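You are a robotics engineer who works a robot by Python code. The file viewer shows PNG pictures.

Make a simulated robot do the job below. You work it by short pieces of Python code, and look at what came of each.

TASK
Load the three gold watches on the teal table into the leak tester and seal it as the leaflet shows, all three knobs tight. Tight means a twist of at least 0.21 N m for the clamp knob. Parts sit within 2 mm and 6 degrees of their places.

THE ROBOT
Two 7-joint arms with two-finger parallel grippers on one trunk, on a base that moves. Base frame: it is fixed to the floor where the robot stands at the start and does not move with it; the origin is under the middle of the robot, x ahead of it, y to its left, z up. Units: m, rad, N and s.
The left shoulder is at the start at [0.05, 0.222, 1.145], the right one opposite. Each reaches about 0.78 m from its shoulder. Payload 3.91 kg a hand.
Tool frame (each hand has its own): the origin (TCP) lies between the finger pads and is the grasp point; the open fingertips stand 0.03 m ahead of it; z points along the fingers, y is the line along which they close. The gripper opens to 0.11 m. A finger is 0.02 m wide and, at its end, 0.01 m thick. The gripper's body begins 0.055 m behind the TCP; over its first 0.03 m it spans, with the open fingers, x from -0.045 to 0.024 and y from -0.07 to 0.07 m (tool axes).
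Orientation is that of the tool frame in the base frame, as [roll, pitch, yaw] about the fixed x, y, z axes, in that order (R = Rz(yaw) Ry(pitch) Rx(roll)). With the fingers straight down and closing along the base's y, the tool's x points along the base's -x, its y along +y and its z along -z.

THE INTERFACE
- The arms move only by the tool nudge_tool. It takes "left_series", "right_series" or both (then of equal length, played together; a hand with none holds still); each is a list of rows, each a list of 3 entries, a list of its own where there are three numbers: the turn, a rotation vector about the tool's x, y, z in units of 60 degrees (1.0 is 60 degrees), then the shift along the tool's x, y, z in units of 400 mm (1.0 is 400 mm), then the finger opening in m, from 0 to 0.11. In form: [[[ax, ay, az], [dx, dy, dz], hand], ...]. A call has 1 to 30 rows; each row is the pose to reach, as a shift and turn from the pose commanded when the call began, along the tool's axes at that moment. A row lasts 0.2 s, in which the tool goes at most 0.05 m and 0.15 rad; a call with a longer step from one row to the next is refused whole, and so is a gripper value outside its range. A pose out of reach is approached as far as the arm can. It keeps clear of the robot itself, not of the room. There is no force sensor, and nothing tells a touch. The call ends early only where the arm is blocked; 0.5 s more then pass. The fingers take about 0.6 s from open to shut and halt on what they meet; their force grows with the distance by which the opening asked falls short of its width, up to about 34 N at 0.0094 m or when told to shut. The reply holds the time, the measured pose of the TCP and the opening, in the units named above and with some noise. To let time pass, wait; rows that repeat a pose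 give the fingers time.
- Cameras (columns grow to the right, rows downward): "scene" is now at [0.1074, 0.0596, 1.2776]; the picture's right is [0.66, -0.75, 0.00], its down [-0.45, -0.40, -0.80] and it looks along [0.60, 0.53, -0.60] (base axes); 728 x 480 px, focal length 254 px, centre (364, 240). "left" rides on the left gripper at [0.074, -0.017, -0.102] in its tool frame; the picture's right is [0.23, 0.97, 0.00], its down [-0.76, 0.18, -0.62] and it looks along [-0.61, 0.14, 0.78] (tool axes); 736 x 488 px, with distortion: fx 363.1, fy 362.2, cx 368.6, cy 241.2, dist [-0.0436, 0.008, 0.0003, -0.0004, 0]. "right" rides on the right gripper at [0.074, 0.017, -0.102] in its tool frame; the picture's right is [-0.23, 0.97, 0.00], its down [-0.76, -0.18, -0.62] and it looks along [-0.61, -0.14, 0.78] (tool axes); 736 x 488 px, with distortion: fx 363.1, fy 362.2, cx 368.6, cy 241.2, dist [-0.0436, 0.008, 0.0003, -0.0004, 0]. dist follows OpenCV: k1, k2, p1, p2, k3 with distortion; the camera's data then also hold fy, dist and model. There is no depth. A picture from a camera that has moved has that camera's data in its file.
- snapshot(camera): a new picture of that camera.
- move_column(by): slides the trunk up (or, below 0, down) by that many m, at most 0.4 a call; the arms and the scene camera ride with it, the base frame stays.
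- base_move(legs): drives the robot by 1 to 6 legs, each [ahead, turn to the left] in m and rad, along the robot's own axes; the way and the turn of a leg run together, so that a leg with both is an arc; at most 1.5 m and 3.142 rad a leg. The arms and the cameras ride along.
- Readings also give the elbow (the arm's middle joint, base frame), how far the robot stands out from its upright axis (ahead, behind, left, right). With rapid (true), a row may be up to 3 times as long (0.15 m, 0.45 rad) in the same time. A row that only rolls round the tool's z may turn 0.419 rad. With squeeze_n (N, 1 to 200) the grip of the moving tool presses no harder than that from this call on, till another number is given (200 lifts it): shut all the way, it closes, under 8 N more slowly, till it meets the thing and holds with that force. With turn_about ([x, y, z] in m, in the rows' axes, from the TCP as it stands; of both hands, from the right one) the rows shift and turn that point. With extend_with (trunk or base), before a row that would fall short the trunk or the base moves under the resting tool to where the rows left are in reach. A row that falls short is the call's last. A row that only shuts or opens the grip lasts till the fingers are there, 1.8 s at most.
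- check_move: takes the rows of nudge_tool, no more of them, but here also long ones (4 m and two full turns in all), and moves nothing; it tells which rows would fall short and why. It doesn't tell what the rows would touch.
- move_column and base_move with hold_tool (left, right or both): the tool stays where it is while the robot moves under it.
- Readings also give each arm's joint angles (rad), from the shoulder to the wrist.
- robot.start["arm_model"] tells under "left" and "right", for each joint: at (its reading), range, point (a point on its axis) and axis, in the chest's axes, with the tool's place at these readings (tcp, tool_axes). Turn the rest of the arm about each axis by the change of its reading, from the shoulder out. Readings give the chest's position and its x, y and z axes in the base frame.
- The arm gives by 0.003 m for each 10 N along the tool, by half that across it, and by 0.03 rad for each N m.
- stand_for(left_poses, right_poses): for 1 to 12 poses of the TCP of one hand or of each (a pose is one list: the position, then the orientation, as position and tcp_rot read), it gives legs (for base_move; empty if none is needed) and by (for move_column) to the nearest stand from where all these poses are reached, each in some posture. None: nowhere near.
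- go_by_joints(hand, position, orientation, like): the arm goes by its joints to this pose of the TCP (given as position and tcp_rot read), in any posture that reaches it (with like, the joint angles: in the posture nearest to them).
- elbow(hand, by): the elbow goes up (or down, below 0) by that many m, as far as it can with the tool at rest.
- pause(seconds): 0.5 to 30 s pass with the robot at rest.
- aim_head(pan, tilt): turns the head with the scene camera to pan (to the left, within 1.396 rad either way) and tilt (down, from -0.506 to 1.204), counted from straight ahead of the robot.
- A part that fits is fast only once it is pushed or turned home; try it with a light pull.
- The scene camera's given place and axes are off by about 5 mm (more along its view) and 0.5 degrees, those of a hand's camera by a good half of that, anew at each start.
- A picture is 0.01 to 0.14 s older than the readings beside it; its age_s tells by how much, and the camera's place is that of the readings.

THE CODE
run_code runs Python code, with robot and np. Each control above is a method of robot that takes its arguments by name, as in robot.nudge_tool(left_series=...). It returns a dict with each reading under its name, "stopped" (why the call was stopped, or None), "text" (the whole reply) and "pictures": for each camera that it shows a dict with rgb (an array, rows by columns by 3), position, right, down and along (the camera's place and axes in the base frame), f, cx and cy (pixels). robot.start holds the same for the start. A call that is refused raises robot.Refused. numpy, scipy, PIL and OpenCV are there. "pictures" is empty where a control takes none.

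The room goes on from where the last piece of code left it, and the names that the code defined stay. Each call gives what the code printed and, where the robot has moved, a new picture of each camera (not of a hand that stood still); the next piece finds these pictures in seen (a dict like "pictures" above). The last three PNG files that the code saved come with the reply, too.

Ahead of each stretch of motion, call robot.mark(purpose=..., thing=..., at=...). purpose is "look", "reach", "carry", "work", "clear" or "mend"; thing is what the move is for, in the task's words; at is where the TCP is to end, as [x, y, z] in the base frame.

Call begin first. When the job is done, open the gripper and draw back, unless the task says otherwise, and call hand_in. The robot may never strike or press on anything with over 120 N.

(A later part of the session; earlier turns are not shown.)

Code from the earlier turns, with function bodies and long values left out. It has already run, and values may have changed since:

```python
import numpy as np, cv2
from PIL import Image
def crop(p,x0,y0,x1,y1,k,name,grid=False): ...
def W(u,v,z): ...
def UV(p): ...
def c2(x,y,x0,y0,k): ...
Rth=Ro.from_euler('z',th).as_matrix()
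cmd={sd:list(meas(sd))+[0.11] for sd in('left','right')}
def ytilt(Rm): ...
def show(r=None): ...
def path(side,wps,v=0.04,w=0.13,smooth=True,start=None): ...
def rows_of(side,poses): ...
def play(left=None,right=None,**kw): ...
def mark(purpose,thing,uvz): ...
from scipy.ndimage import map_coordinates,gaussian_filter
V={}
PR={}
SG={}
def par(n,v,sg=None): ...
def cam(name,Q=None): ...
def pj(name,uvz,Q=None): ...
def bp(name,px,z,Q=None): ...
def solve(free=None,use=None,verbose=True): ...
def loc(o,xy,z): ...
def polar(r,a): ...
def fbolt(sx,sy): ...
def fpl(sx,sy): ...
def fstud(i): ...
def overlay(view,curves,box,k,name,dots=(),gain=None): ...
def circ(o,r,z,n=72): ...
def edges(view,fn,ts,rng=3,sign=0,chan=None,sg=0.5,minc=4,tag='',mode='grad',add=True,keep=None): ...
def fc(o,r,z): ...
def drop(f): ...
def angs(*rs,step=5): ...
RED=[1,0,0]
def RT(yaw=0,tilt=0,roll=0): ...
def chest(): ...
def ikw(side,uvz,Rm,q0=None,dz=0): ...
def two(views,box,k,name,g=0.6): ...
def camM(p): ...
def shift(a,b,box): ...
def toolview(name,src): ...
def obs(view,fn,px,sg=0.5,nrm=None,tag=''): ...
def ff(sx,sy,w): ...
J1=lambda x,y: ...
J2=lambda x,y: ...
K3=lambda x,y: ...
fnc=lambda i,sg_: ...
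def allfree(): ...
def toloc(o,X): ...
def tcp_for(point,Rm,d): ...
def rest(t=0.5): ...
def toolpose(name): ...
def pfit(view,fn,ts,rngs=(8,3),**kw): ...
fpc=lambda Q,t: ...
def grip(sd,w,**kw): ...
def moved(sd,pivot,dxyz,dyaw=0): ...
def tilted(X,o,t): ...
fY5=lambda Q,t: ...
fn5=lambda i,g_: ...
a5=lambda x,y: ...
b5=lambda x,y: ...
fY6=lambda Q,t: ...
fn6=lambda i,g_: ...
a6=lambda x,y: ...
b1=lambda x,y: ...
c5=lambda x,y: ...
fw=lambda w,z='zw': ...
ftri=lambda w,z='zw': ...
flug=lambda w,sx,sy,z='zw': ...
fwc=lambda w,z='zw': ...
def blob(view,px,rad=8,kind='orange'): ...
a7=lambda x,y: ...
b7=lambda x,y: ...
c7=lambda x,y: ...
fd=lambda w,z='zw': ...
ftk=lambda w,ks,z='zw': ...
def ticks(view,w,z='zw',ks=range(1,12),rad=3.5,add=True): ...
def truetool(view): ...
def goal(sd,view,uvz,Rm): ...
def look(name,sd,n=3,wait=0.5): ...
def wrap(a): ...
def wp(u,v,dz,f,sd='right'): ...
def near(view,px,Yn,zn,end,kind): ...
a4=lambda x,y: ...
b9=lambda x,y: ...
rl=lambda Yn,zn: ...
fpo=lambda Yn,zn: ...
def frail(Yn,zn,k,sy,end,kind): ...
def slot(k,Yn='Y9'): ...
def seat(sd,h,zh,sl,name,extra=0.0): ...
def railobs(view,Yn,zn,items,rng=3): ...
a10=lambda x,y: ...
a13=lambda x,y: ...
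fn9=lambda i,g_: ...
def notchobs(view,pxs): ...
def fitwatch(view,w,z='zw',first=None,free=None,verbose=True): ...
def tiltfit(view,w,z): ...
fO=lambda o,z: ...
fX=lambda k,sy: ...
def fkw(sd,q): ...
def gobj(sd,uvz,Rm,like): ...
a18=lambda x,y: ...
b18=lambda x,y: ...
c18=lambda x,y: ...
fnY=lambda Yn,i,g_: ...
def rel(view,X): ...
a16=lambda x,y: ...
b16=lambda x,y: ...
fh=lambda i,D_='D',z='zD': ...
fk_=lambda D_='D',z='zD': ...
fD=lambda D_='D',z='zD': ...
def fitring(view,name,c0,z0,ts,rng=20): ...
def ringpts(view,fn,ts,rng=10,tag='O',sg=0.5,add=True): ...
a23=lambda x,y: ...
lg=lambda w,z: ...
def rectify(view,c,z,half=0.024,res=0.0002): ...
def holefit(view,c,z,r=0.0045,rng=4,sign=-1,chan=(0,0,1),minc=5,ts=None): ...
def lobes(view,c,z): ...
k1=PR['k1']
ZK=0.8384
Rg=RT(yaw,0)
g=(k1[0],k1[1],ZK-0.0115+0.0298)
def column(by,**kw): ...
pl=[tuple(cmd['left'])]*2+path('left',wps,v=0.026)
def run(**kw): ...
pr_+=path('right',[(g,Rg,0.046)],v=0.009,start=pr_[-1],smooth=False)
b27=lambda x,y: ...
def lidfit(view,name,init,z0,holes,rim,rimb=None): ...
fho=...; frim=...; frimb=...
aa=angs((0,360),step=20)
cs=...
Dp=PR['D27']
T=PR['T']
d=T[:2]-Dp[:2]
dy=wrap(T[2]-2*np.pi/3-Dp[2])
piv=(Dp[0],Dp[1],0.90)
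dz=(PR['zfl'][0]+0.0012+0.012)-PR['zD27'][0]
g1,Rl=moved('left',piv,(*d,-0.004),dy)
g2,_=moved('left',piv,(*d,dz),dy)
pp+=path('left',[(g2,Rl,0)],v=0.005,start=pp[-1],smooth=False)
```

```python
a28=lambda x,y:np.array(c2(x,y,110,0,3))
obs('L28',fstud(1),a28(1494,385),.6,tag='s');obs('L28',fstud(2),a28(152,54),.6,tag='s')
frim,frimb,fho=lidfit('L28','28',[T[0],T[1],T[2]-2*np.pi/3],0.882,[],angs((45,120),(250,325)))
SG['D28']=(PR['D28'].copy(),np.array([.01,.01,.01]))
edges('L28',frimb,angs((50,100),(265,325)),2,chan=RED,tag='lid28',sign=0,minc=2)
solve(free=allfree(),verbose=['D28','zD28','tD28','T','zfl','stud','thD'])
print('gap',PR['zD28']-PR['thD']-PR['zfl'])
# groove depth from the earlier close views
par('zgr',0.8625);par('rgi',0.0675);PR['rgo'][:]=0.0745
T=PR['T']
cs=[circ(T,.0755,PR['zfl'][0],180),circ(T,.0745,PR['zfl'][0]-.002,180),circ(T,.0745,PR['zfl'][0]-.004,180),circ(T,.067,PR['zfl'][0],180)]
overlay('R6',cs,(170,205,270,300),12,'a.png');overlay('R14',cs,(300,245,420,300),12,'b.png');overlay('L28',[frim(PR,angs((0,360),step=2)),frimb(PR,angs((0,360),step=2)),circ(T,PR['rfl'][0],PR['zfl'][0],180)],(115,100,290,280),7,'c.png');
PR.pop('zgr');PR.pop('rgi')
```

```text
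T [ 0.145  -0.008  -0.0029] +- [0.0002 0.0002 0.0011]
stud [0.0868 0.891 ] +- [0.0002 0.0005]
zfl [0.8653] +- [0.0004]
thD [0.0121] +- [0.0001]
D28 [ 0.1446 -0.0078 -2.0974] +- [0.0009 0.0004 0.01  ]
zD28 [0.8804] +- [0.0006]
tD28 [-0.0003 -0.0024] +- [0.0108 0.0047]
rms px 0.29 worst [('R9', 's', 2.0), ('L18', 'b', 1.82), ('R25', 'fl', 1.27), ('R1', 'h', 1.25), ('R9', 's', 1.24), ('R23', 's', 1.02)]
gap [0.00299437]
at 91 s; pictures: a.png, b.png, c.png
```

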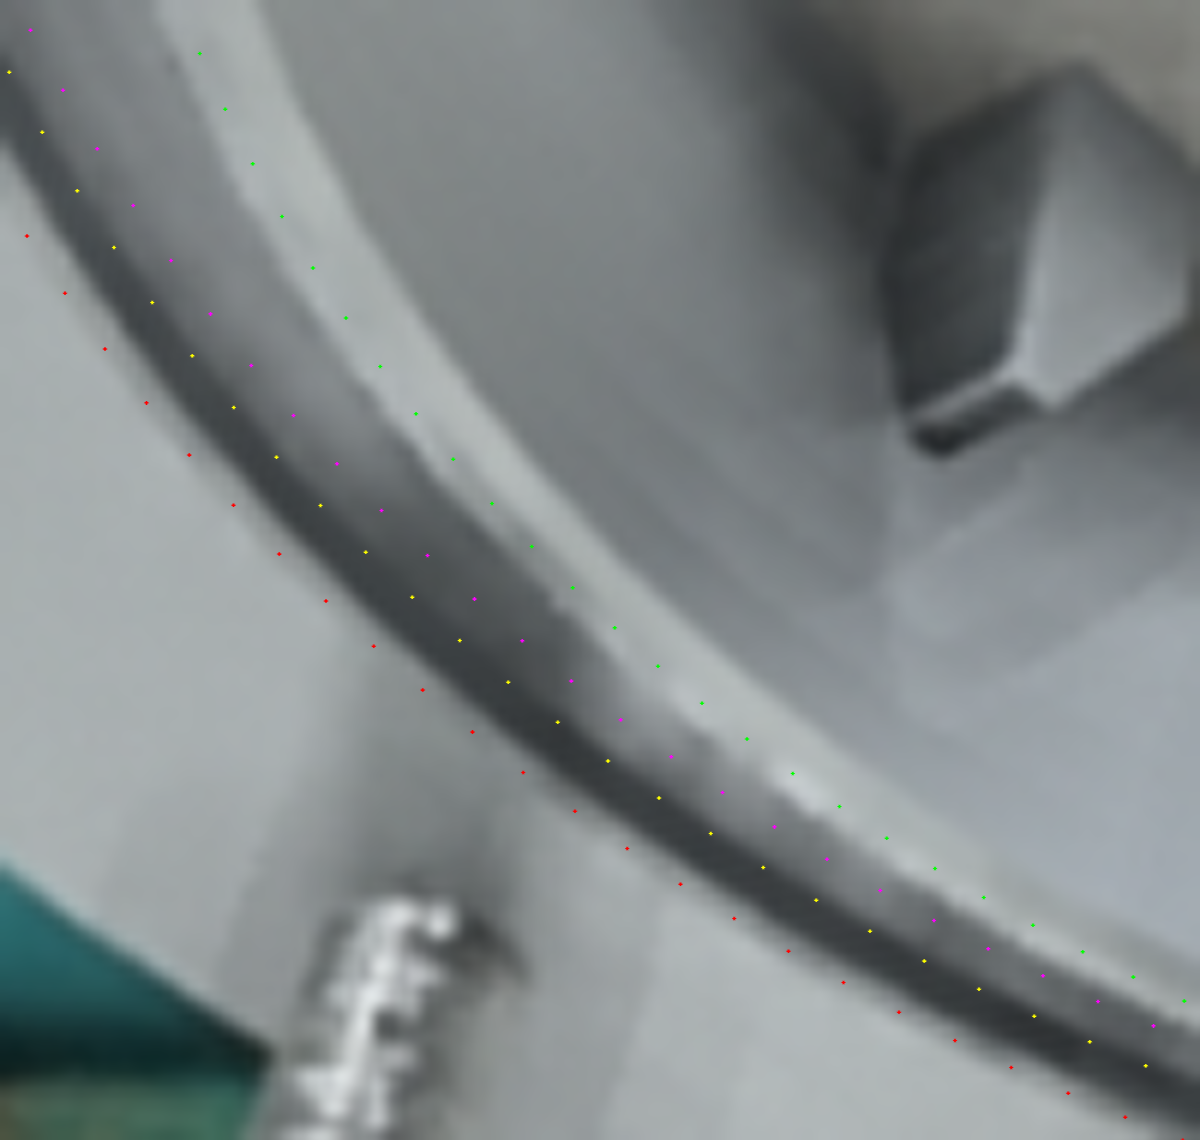

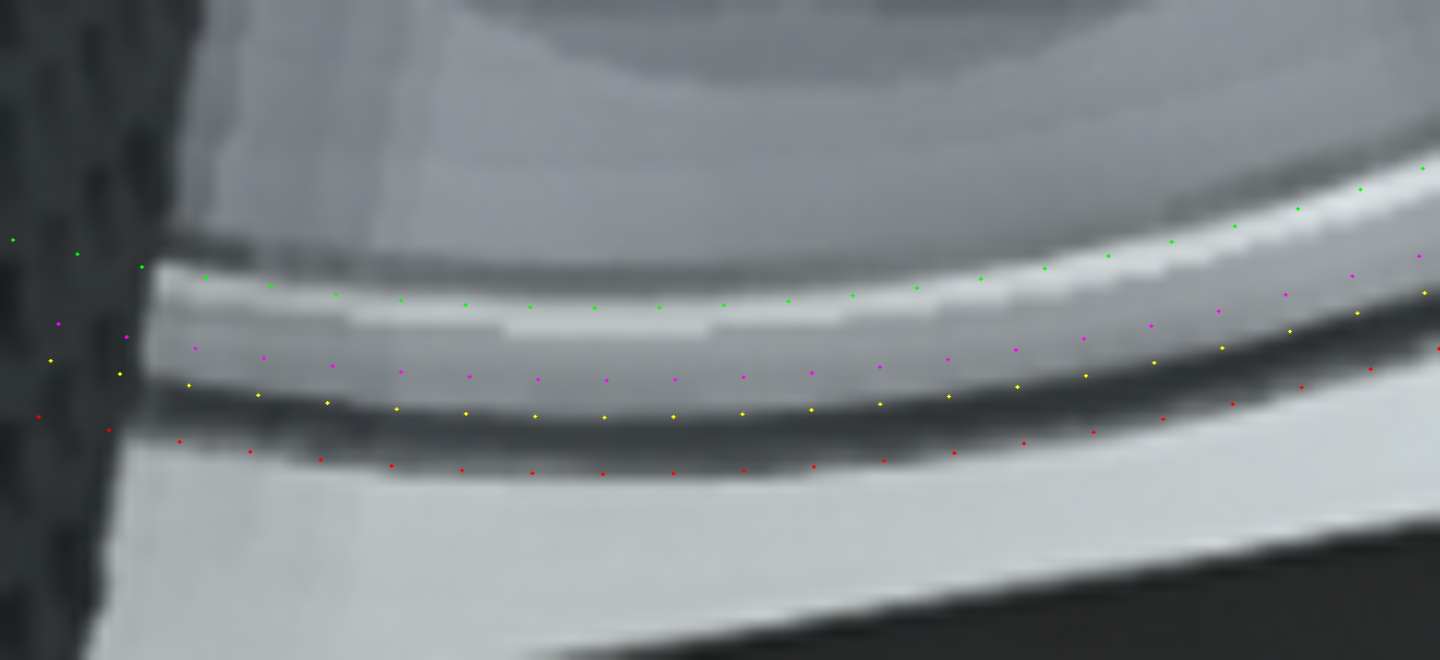

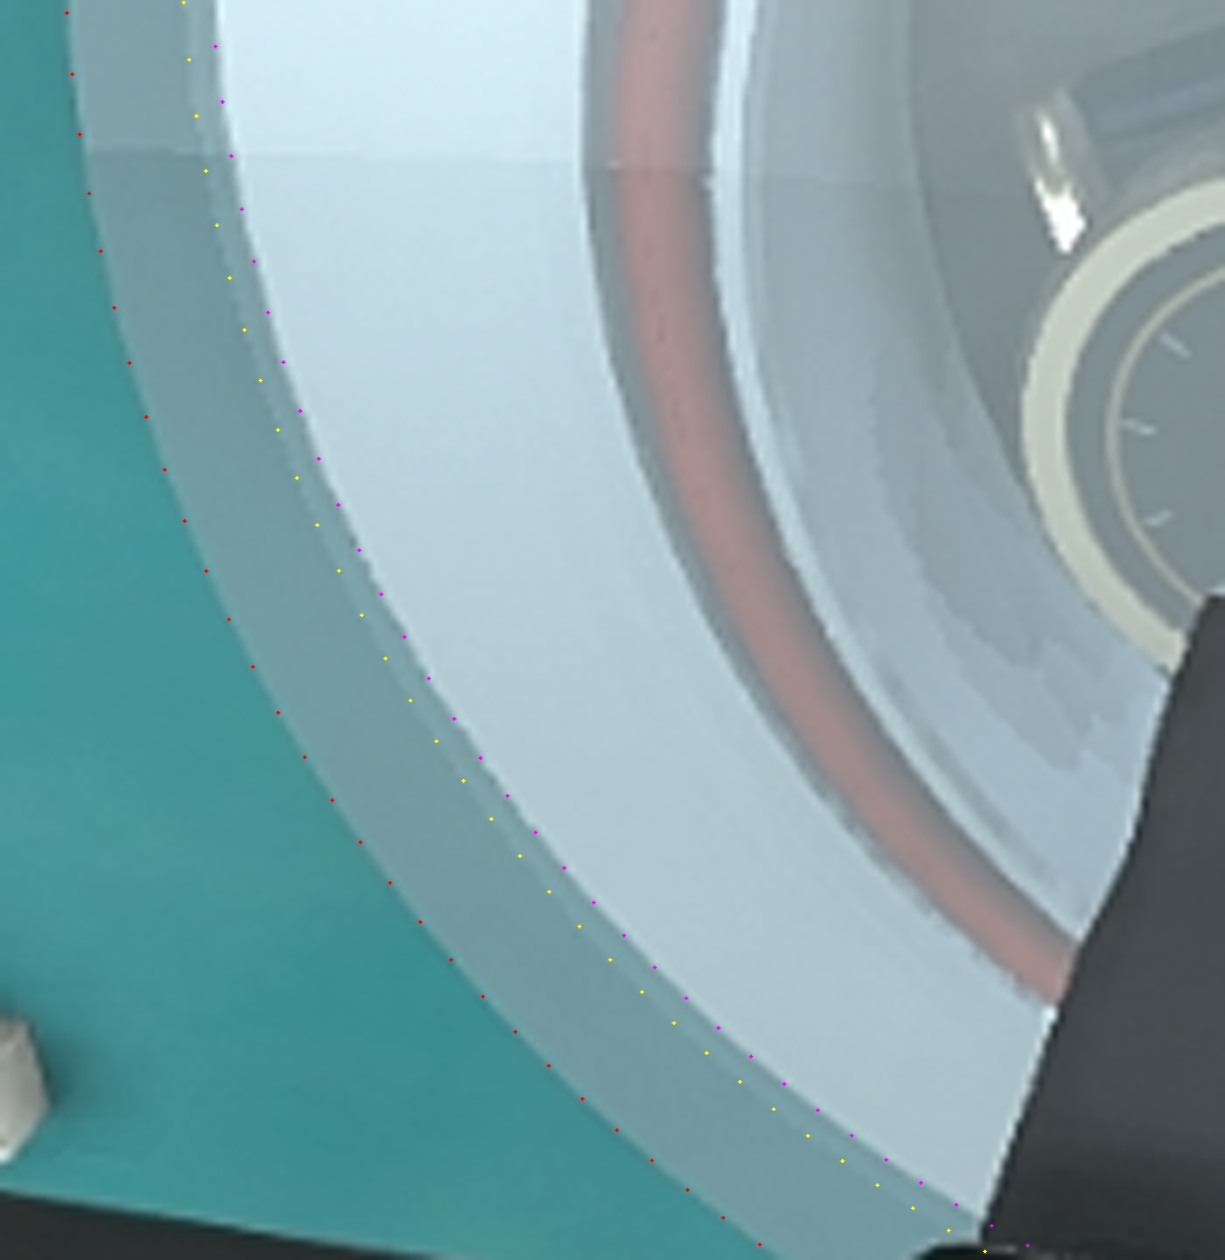

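```python
drop(lambda o:o[5]=='leafBR');PR.pop('leafBR')
par('LF',[0.32,-0.105,0.823,0.315,0.42,0.30,0.0]) # u0,vR,z0,vL,lean,length,yaw
def fLF(a,b):
    def f(Q):
        u0,vR,z0,vL,le,ln,yw=Q['LF'];a_=np.atleast_1d(a)*1.;b_=np.atleast_1d(b)*1.;a_,b_=np.broadcast_arrays(a_,b_);v=vR+a_*(vL-vR)
        return np.c_[u0+b_*ln*np.sin(le)-yw*(v-0.1),v,z0+b_*ln*np.cos(le)]
    return f
for v,(a,b),px in[('S3b',(0,0),(412,263)),('S3b',(1,0),(226.5,262)),('S3b',(0,1),(419.7,120.7)),('S3b',(1,1),(210,119)),('S0',(0,1),(403,120)),('S0',(0,0),(388,213.5)),('R1',(0,0),(267,255)),('R2',(0,0),(224,18)),('L15',(1,0),(425,223.5)),('L17',(1,0),(443,269)),('S26',(0,1),(413.5,162)),('S26',(1,1),(226,160.5)),('R26',(0,0),(21,139))]: obs(v,fLF(a,b),px,1,tag='LF')
solve(free=allfree(),verbose=['LF'])
for it in range(2):
    drop(lambda o:o[5]=='LFe')
    edges('R2',lambda Q,t:fLF(0,t)(Q),np.linspace(.05,.5,8),3,tag='LFe');edges('R2',lambda Q,t:fLF(1,t)(Q),np.linspace(.05,.45,8),3,tag='LFe')
    solve(free=allfree(),verbose=['LF'])
tt=np.linspace(0,1,60);cs=[fLF(0,tt)(PR),fLF(1,tt)(PR),fLF(tt,0)(PR),fLF(tt,1)(PR)]
print(fLF([0,1,0,1],[0,0,1,1])(PR))
overlay('R3b',cs,(360,0,736,200),4,'a.png');overlay('S26',cs,(0,130,460,310),3,'b.png');overlay('R2',cs,(200,0,736,330),2,'c.png');
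```

```text
LF [ 0.3189 -0.105   0.8263  0.3148  0.5401  0.2997 -0.0048] +- [0.0022 0.0009 0.0026 0.0011 0.0102 0.0019 0.0025]
rms px 0.29 worst [('R9', 's', 2.01), ('L18', 'b', 1.82), ('R1', 'h', 1.27), ('R25', 'fl', 1.27), ('R9', 's', 1.22), ('R23', 's', 1.03)]
LF [ 0.319  -0.105   0.8262  0.3148  0.528   0.2991 -0.0047] +- [0.0011 0.0006 0.0014 0.0008 0.005  0.0014 0.0024]
rms px 0.29 worst [('R9', 's', 2.01), ('L18', 'b', 1.82), ('R25', 'fl', 1.27), ('R1', 'h', 1.26), ('R9', 's', 1.22), ('R23', 's', 1.03)]
LF [ 0.319  -0.105   0.8262  0.3147  0.5282  0.2991 -0.0047] +- [0.0011 0.0006 0.0014 0.0008 0.005  0.0014 0.0024]
rms px 0.29 worst [('R9', 's', 2.01), ('L18', 'b', 1.82), ('R1', 'h', 1.27), ('R25', 'fl', 1.27), ('R9', 's', 1.22), ('R23', 's', 1.03)]
[[ 0.3179967  -0.1049559   0.82623792]
 [ 0.31995612  0.31474657  0.82623792]
 [ 0.46872666 -0.1049559   1.08453462]
 [ 0.47068608  0.31474657  1.08453462]]
at 91 s; pictures: a.png, b.png, c.png
```

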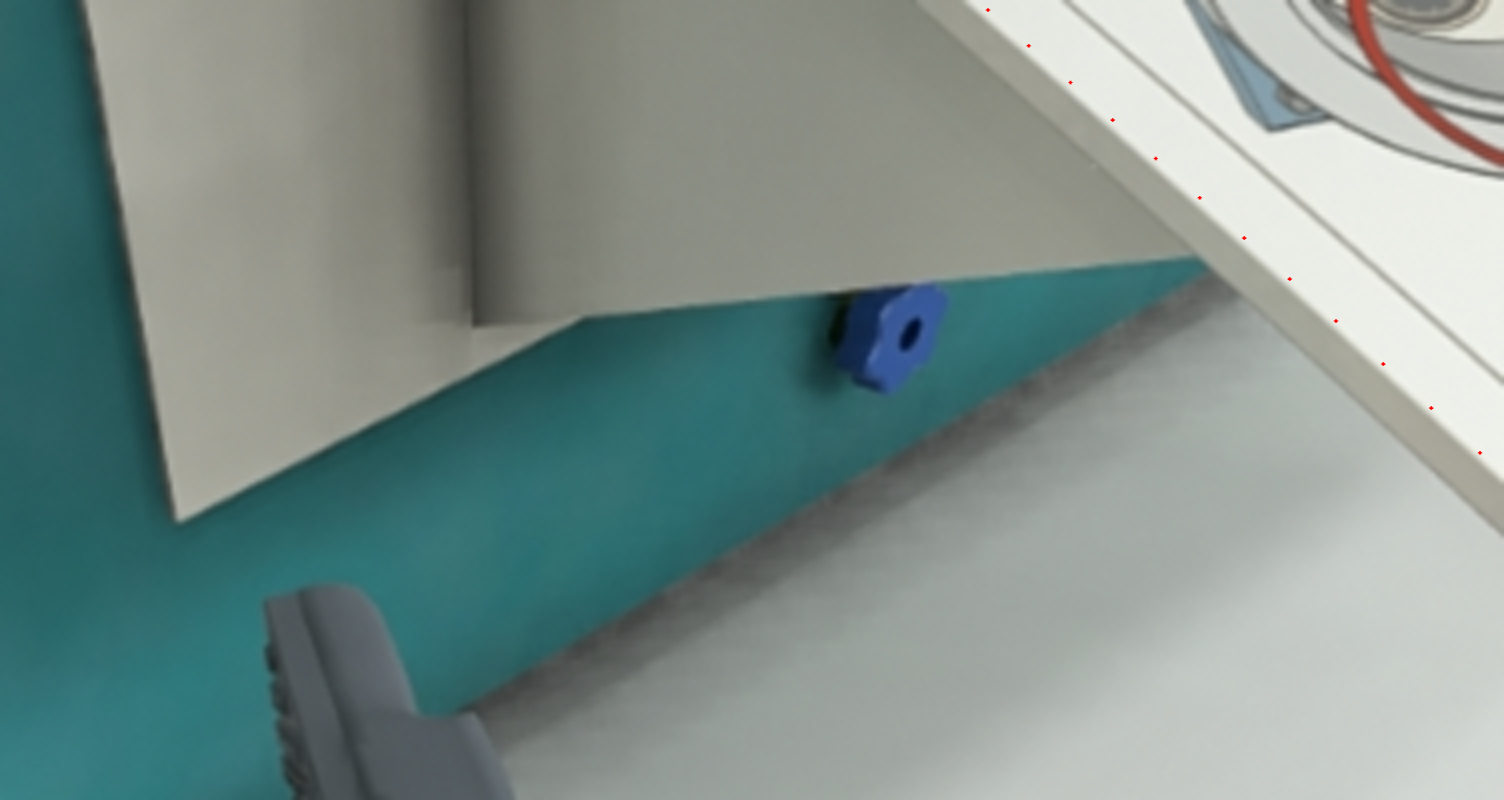

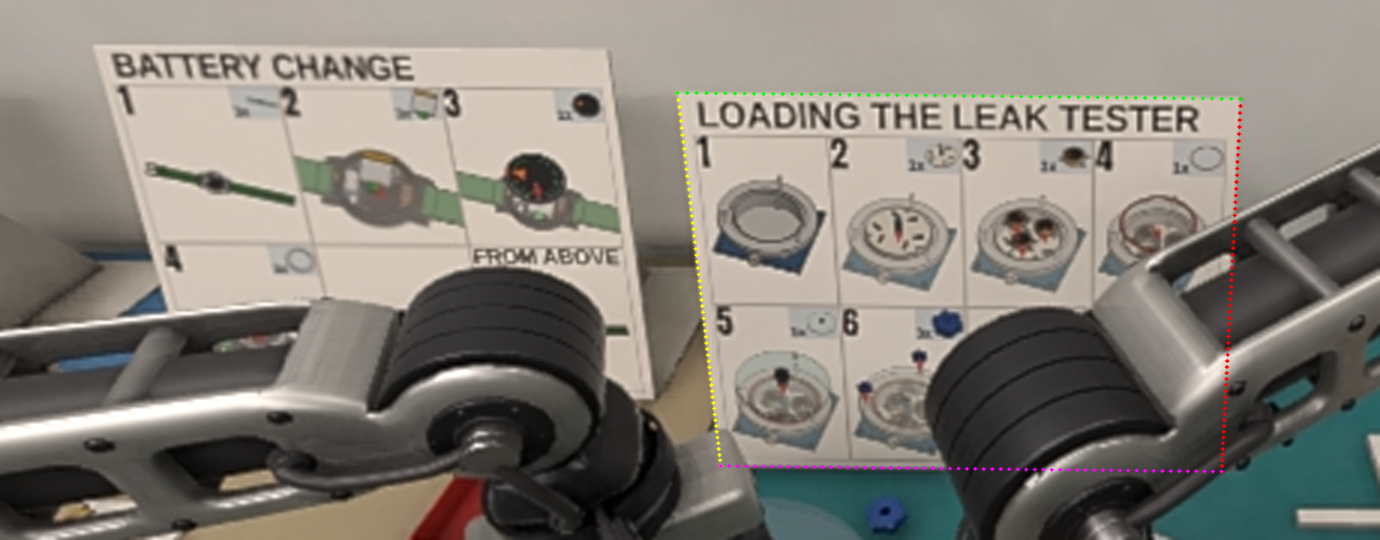

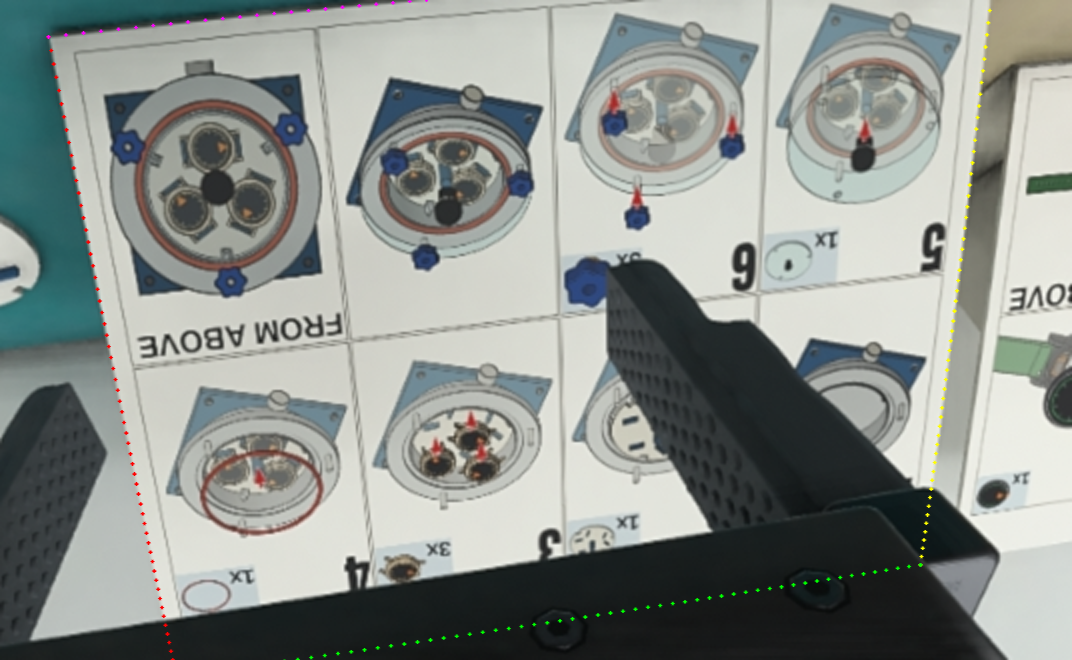

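```python
def knobin(view,init=None,ztool=None,z=ZK):
    """knob hole centre and lobe angle from one view; height z given"""
    p,Rv=truetool(view);c0=p[:2] if init is None else init
    im=V[view]['rgb'].astype(float);q=pj(view,[*c0,z])[0];x,y=np.round(q).astype(int);sub=gaussian_filter(im[y-14:y+15,x-14:x+15,2],3);j=np.unravel_index(np.argmin(sub),sub.shape)
    c0=bp(view,[[x-14+j[1],y-14+j[0]]],z)[0]
    px,c,rr,n,sd_=holefit(view,c0,z,r=.0043,rng=5);ph=lobes(view,c,z-0.0005)
    return px,c,rr,ph
px,c,rr,ph=knobin('R27');obs('R27',lambda Q:Q['k1'][None],px,.3,tag='k1');solve(free=allfree(),verbose=['k1'])
px,c,rr,ph=knobin('R27');print(c,rr,ph,rel('R27',[*c,ZK]),ytilt(truetool('R27')[1]))
p,Rv=truetool('R27');yaw=ph[0]+np.round((ytilt(Rv)[0]-ph[0])/(np.pi/3))*np.pi/3
gr,Rr_=goal('right','R27',(c[0],c[1],ZK-0.0115+0.0298),RT(yaw,0));print(np.array(gr)-UV(cmd['right'][0]))
p0=UV(cmd['left'][0]);R0_=cmd['left'][1]
mark('clear','the lid',(p0[0],p0[1],p0[2]+0.04))
up=(p0[0],p0[1],p0[2]+0.003)
play(left=[(W(*up),R0_,0.0),(W(*up),R0_,0.048)])
k2=PR['k2'];Rg=RT(0.493,0);g=(k2[0],k2[1],ZK-0.0115+0.0298)
pl=path('left',[((p0[0],p0[1],p0[2]+0.03),R0_,0.048),((p0[0]+0.012,p0[1]+0.02,0.963),RT(0.06,0),0.048),((k2[0]-0.025,k2[1]-0.03,0.95),RT(0.42,0),0.046),((k2[0],k2[1],0.905),Rg,0.046),((k2[0],k2[1],0.876),Rg,0.046)],v=0.032)
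pl+=path('left',[(g,Rg,0.046)],v=0.01,start=pl[-1],smooth=False)
pr_=[tuple(cmd['right'])]*(len(pl)-6)+[(W(*gr),Rr_,x) for x in(0.046,0.04,0.034,0.03,0.015,0.0)]
mark('reach','the second knob (left hand) and the first knob (right hand)',g)
r=run(left=pl,right=pr_,squeeze_n=20);look('L29','left');show();look('R29','right',wait=0);look('S29','scene',wait=0)
for v in('L29','R29'):
    px,c,rr,ph=knobin(v);print(v,c,rr,ph,rel(v,[*c,ZK]),ytilt(truetool(v)[1]))
```

```text
k1 [ 0.0593 -0.2718  0.8385] +- [0.0003 0.0003 0.0005]
rms px 0.29 worst [('R9', 's', 2.01), ('L18', 'b', 1.82), ('R25', 'fl', 1.27), ('R1', 'h', 1.26), ('R9', 's', 1.22), ('R23', 's', 1.03)]
[ 0.05933418 -0.27174343] 0.004278406244995827 (np.float64(-0.1785268653137614), np.float64(0.01436927306327567), np.float64(0.0014208735579138545)) [[ 0.9   1.42 19.7 ]] (0.8818345650905746, -0.0026648872274268134, 0.0011756117348759765)
[-0.00172056  0.00018218 -0.0013955 ]
left uvz [0.2701 0.1642 0.8569] yaw,tilt,roll [ 0.49  -0.003 -0.002] w 0.0468 err mm [0.4 0.2 0.2] rot [-0.003  0.002 -0.003] q [1.236, 0.426, -1.684, 1.375, -1.829, 1.271, -1.772]
right uvz [ 0.0594 -0.2732  0.8556] yaw,tilt,roll [ 0.867  0.001 -0.004] w 0.027 err mm [ 1.9 -1.6  0.3] rot [-0.003 -0.001  0.002] q [1.393, 1.426, -2.285, 2.372, -2.316, 1.021, -2.705]
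t 95.5 stopped None chest z 1.2313
L29 [0.27001368 0.16371283] 0.004353552383621921 (np.float64(0.48193815808214263), np.float64(0.014469753948027594), np.float64(0.0014178057570038939)) [[-0.67 -0.35 20.19]] (0.4872832933041681, -0.0029079784425096455, 0.0021287246501516008)
R29 [ 0.06002467 -0.27095805] 0.004281061375319424 (np.float64(-0.17501190567549296), np.float64(0.014602333329062528), np.float64(0.0011843241667597137)) [[-0.84 -0.12 19.46]] (0.8661654219980516, 0.0011683843861675473, -0.003220633636905169)
at 95 s; pictures: scene, right, left
```

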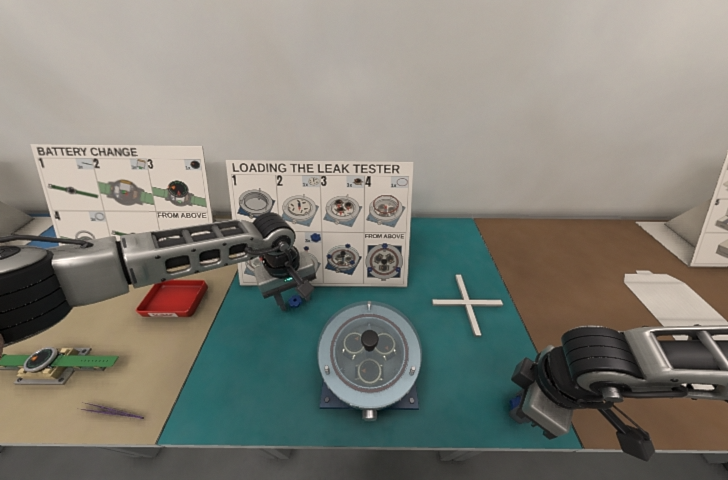

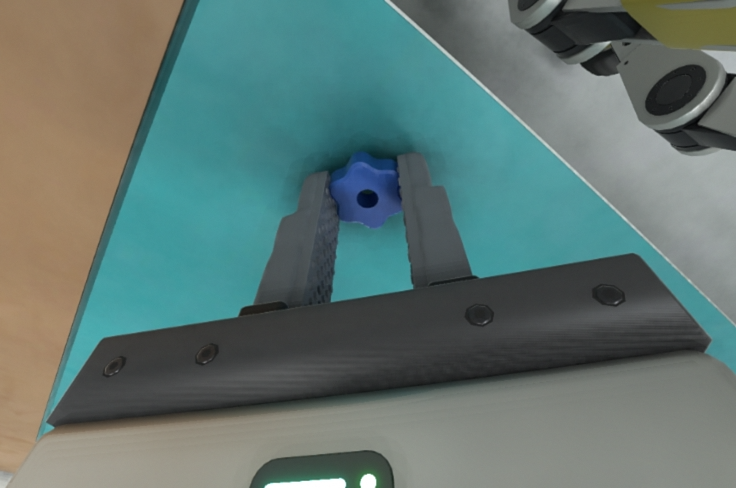

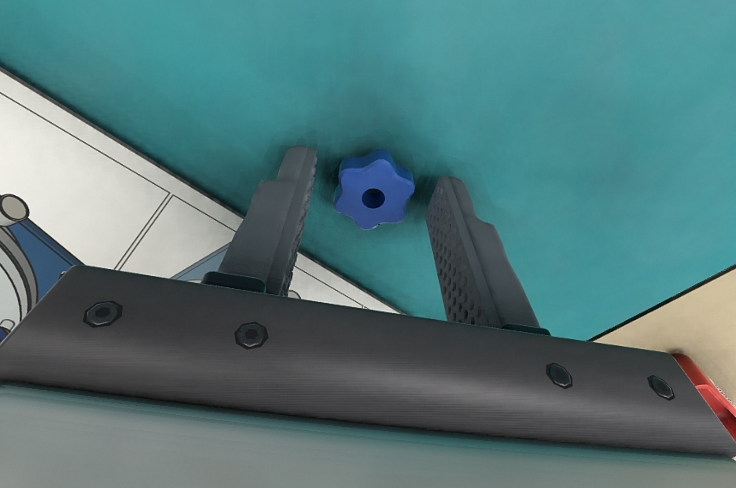

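```python
def studpos(i): return loc(PR['T'],polar(0.0864,i*2*np.pi/3),PR['stud'][1])[0]
sp=studpos(2);print(sp)
q,e=ikw('right',(sp[0],sp[1],0.93),RT(1.3,0),[1.45,0.6,-1.9,2.2,-1.9,1.3,-2.6]);print(q.round(2),e)
yw=1.3+(q[6]+2.8);print(yw)
p0=UV(cmd['right'][0]);off=np.array([-0.0012,0.0009,0]) # the arm's standing offset from its command
tg=tuple(np.array([sp[0],sp[1],0.9325])+off)
pp=path('right',[((p0[0]+0.002,p0[1]+0.002,p0[2]+0.022),cmd['right'][1],0),((0.095,-0.225,0.915),RT(0.98,0),0),((0.103,-0.14,0.945),RT(yw-0.1,0),0),((tg[0],tg[1]-0.004,0.946),RT(yw,0),0),(tg,RT(yw,0),0)],v=0.026)
mark('carry','the first knob',tg)
r=run(right=pp);look('R30','right');show();look('S30','scene',wait=0)
T=PR['T']
overlay('R30',[circ(T,.097,PR['zD28'][0]),circ(T,PR['rfl'][0],PR['zfl'][0]),np.vstack([fbolt(a,b)(PR) for a in(-1,1) for b in(-1,1)]+[fpl(a,b)(PR) for a in(-1,1) for b in(-1,1)]),np.array([sp-[0,0,k*.002] for k in range(13)])],(100,0,640,320),3,'a.png');
```

```text
[ 0.1015356  -0.08272168  0.89093172]
[ 1.47  0.68 -1.93  2.31 -1.93  1.32 -2.63] 9.587227915837353e-06
1.4719215575813578
left uvz [0.2702 0.1643 0.857 ] yaw,tilt,roll [ 0.49  -0.003 -0.002] w 0.0468 err mm [0.4 0.3 0.3] rot [-0.003  0.002 -0.003] q [1.237, 0.428, -1.684, 1.379, -1.827, 1.274, -1.772]
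right uvz [ 0.1013 -0.0829  0.9324] yaw,tilt,roll [1.47  0.005 0.002] w 0.027 err mm [ 1.  -1.1 -0.1] rot [ 0.005  0.001 -0.002] q [1.475, 0.688, -1.925, 2.316, -1.915, 1.316, -2.801]
t 98.5 stopped None chest z 1.2301
at 98 s; pictures: scene, right, a.png
```

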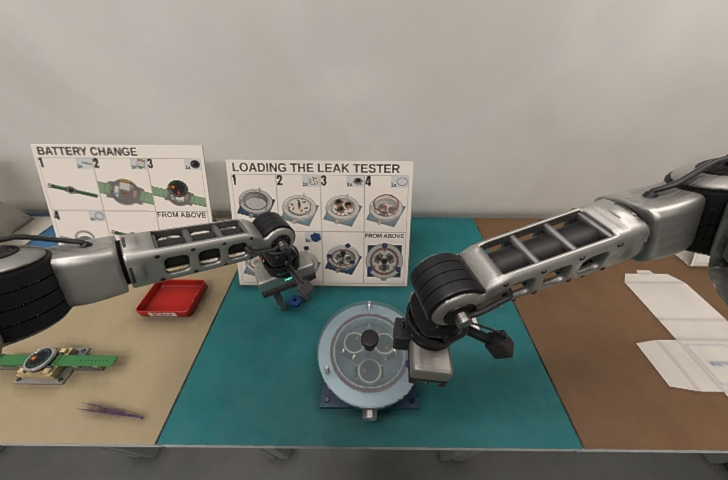

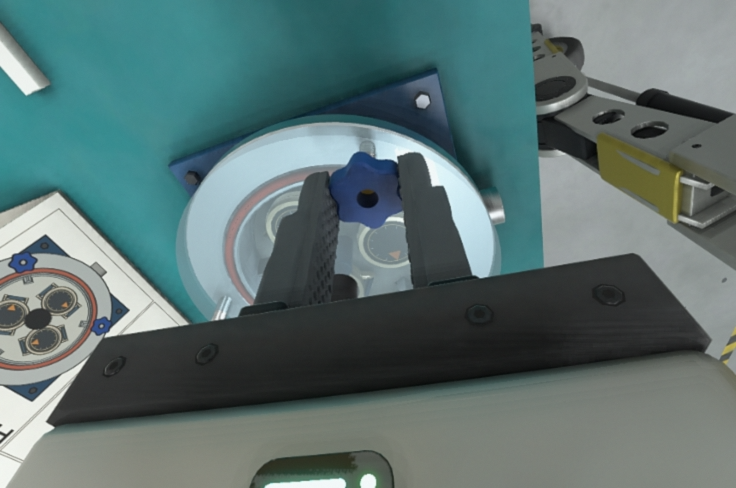

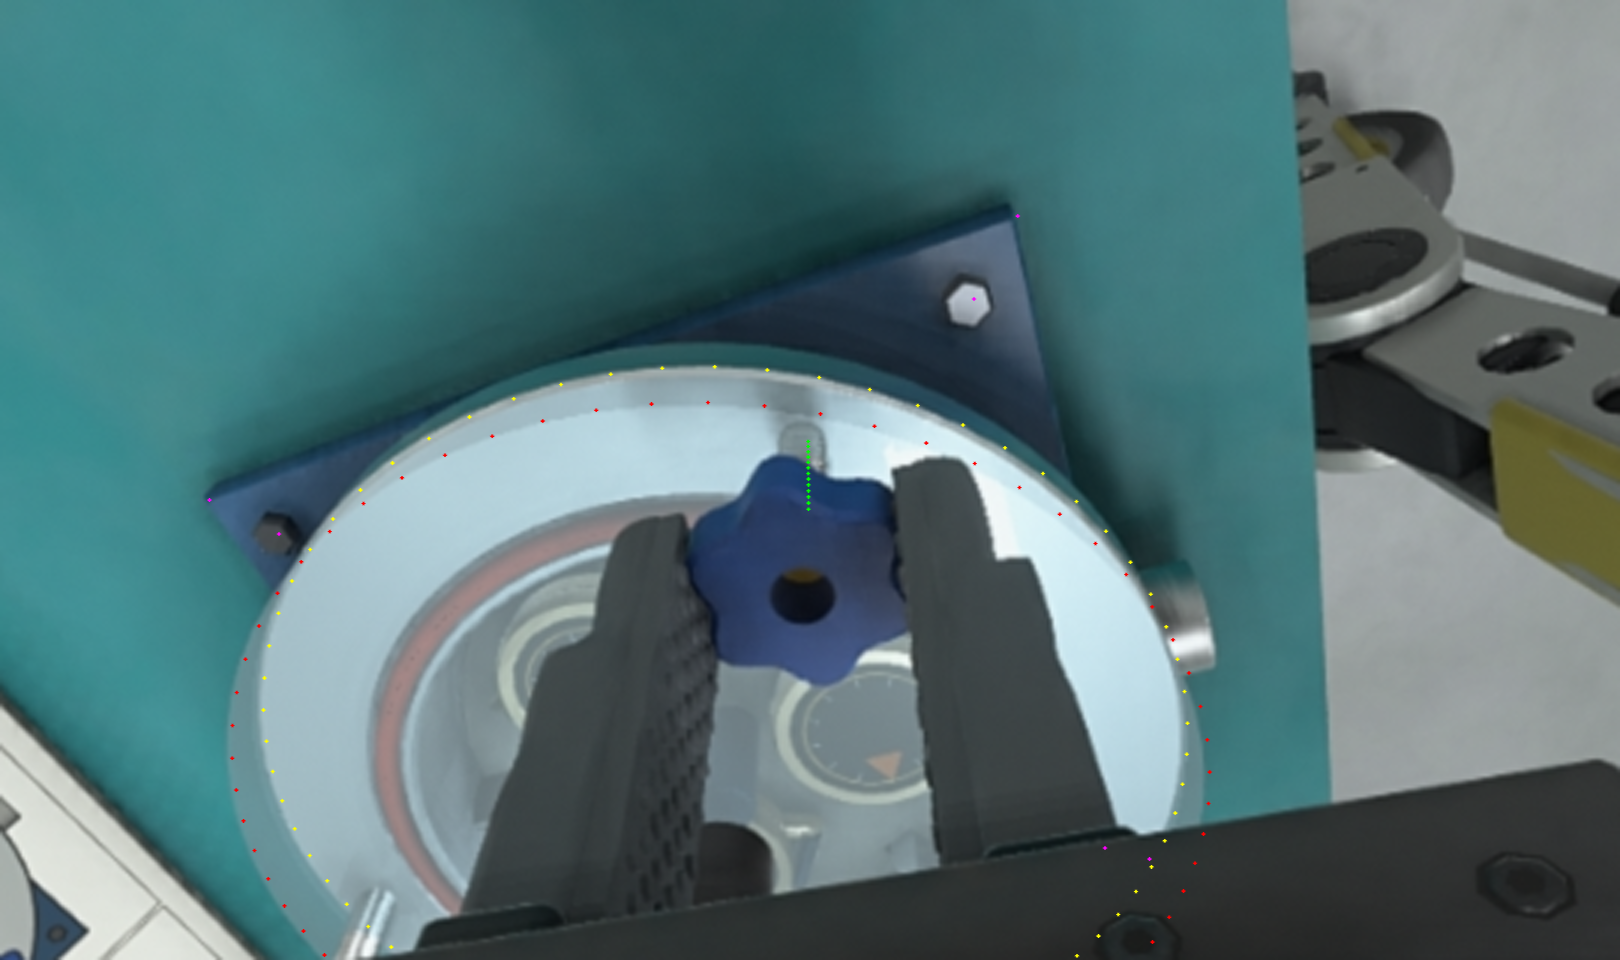

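```python
a30=lambda x,y:np.array(c2(x,y,100,0,3))
def fitflange(view,rng=4,skip=None):
    """flange rim where it is seen against the table or through the lid"""
    c=cam(view);o=UV(c['position']);T=PR['T'];ts=angs((0,360),step=5);X=fc('T','rfl','zfl')(PR,ts);q=pj(view,X)
    sd=V[view]['cam'];p,Rv=truetool(view);w=V[view]['r'][sd+'_gripper_width'];M=Rth.T@Rv
    mask=np.zeros(V[view]['rgb'].shape[:2],np.uint8)
    box=np.array([[x,y,z] for x in(-.016,.016) for y in(-w/2-.022,w/2+.022) for z in(-.05,.033)])
    cv2.fillConvexPoly(mask,cv2.convexHull(pj(view,p+box@M.T).astype(np.int32)),1)
    ln=(lambda x:330-(x-100)*0.145) if sd=='right' else (lambda x:255+(x-70)*0.14)
    ok=[i for i in range(len(ts)) if 6<q[i,0]<730 and 6<q[i,1]<ln(q[i,0])-8 and not mask[int(q[i,1]),int(q[i,0])] and abs(wrap(ts[i]-np.pi))>0.25 and min(abs(wrap(ts[i]-k*2*np.pi/3)) for k in range(3))>0.12]
    drop(lambda o:o[0]==view and o[5]=='fl');return len(edges(view,fc('T','rfl','zfl'),ts[ok],rng,chan=RED,tag='fl',sign=1,minc=8,sg=.6))
print(fitflange('R30'))
obs('R30',fbolt(-1,-1),a30(967,304),.6,tag='b');obs('R30',fbolt(1,-1),a30(273,537),.8,tag='b')
fsb=lambda i:(lambda Q,t:loc(np.r_[loc(Q['T'],polar(0.0864,i*2*np.pi/3),0)[0,:2],0],polar(0.004,t),Q['zfl'][0]))
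solve(free=allfree(),verbose=['T','n_R30','bolt'])
KIN={'right':np.array([-0.00015,0,0.0183])}
sp=studpos(2);print('stud in tool',rel('R30',sp),ytilt(truetool('R30')[1]))
p,Rv=truetool('R30');px,c,rr,ph=knobin('R30',z=p[2]-0.0183);print('knob',rel('R30',[*c,p[2]-0.0183]),rr,ph)
overlay('R30',[fsb(2)(PR,angs((0,360),step=20)),circ(PR['T'],PR['rfl'][0],PR['zfl'][0],240)],(320,105,420,185),12,'a.png',gain=1.8);
```

```text
24
T [ 0.145  -0.008  -0.0029] +- [0.0002 0.0002 0.0011]
bolt [0.0763 0.8309] +- [0.0001 0.0006]
n_R30 [ 0.0008  0.     -0.0002  0.0003  0.0011 -0.0002] +- [0.0003 0.0003 0.0003 0.0012 0.0011 0.0012]
rms px 0.29 worst [('L18', 'b', 2.03), ('R9', 's', 2.0), ('R1', 'h', 1.29), ('R25', 'fl', 1.26), ('R9', 's', 1.24), ('R23', 's', 1.04)]
stud in tool [[ 0.27 -0.19 42.24]] (1.4719836279933838, 0.003575786427439809, 0.001834555133676888)
knob [[-0.16  0.06 18.3 ]] 0.004249385741086185 (np.float64(0.4299515700236672), np.float64(0.013697374607203043), np.float64(0.001484035789259711))
at 98 s; pictures: a.png
```

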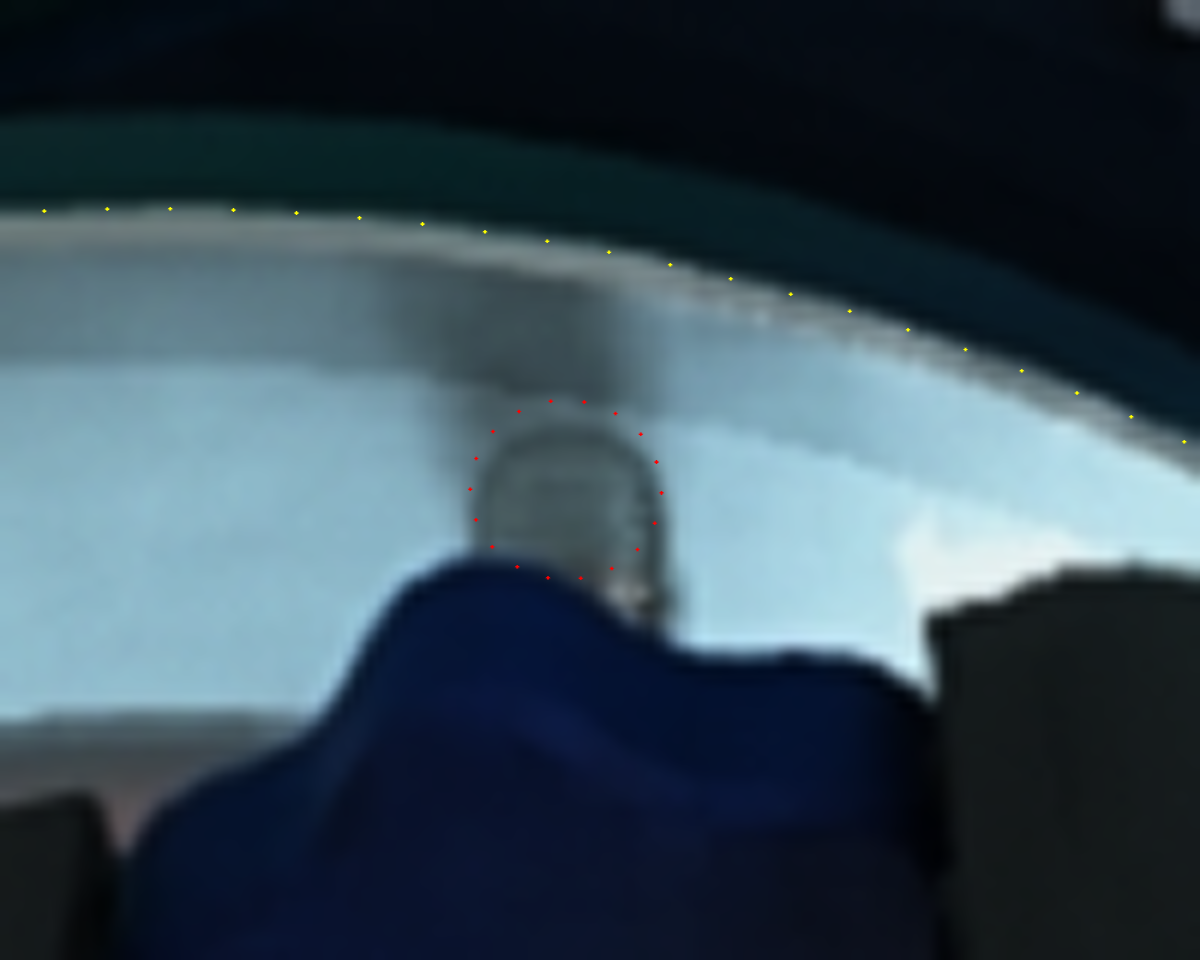

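```python
def knobz(view,sd='right'):
    fitflange(view);solve(free=['n_'+view],verbose=False);p,Rv=truetool(view);return p
p,Rv=truetool('R30');sp=studpos(2);M=Rth.T@Rv
pw=np.r_[sp[:2]-(M@[-0.00015,0,0.037])[:2],p[2]]
g,Rg=goal('right','R30',pw,Rv)
pp=path('right',[((g[0],g[1],g[2]-0.003),Rg,0)],smooth=False);pp+=path('right',[((g[0],g[1],g[2]-0.0105),Rg,0)],v=0.0025,start=pp[-1],smooth=False)
mark('carry','the first knob',UV(pp[-1][0]))
r=run(right=pp);look('R31','right');show()
p=knobz('R31');print('tcp',p,'knob bottom over lid mm',(p[2]-0.0368-PR['zD28'][0])*1e3,'stud',rel('R31',sp),shift(V['R30'],V['R31'],(345,170,392,222)))
```

```text
left uvz [0.2702 0.1643 0.857 ] yaw,tilt,roll [ 0.49  -0.003 -0.002] w 0.0468 err mm [0.4 0.3 0.3] rot [-0.003  0.002 -0.003] q [1.239, 0.428, -1.684, 1.379, -1.827, 1.274, -1.77]
right uvz [ 0.1028 -0.0833  0.9213] yaw,tilt,roll [ 1.471 -0.003 -0.002] w 0.027 err mm [ 2.3 -1.  -0.7] rot [-0.003 -0.001 -0.001] q [1.452, 0.675, -1.944, 2.295, -1.946, 1.309, -2.798]
t 100.3 stopped None chest z 1.2301
tcp [ 0.10157782 -0.08240779  0.92213848] knob bottom over lid mm 4.980814838740577 stud [[ 0.16 -0.06 31.22]] [0.02372289 0.03375344]
at 100 s; pictures: scene, right
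```

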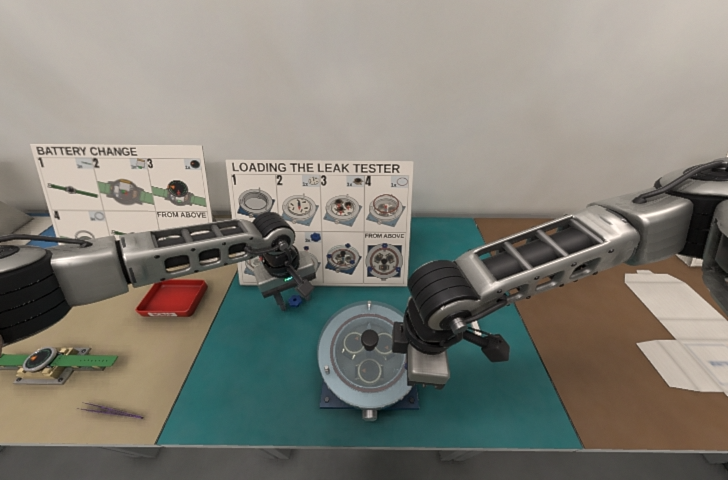

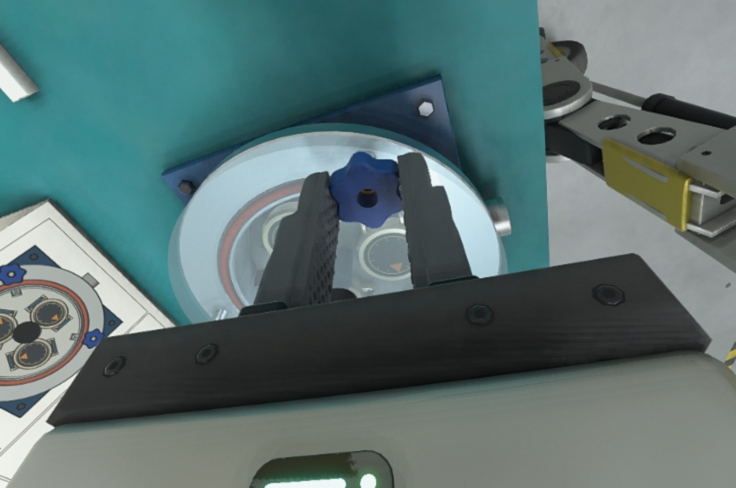

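```python
p0=UV(cmd['right'][0]);Rg=cmd['right'][1]
pp=path('right',[((p0[0],p0[1],p0[2]-0.005),Rg,0)],v=0.0025,smooth=False)
r=run(right=pp);look('R32','right');show()
p=knobz('R32');print('tcp',p,'knob bottom over lid mm',(p[2]-0.0368-PR['zD28'][0])*1e3,'stud',rel('R32',sp),shift(V['R30'],V['R32'],(345,170,392,222)))
Image.fromarray(np.hstack([cv2.resize(V[v]['rgb'][130:240,315:425],None,fx=5,fy=5,interpolation=cv2.INTER_CUBIC) for v in('R30','R31','R32')])).save('a.png')
```

```text
left uvz [0.2692 0.1634 0.857 ] yaw,tilt,roll [ 0.49  -0.003 -0.002] w 0.0468 err mm [-0.6 -0.6  0.3] rot [-0.003  0.002 -0.003] q [1.237, 0.426, -1.684, 1.377, -1.829, 1.274, -1.772]
right uvz [ 0.1028 -0.0833  0.9213] yaw,tilt,roll [ 1.471 -0.004 -0.002] w 0.027 err mm [ 2.3 -1.   4.3] rot [-0.004 -0.001 -0.001] q [1.45, 0.675, -1.943, 2.293, -1.946, 1.309, -2.8]
t 101.3 stopped None chest z 1.2297
tcp [ 0.10151752 -0.0823956   0.92213796] knob bottom over lid mm 4.980296689131358 stud [[ 0.16 -0.1  31.22]] [0.08477479 0.04682354]
at 101 s; pictures: scene, a.png
```

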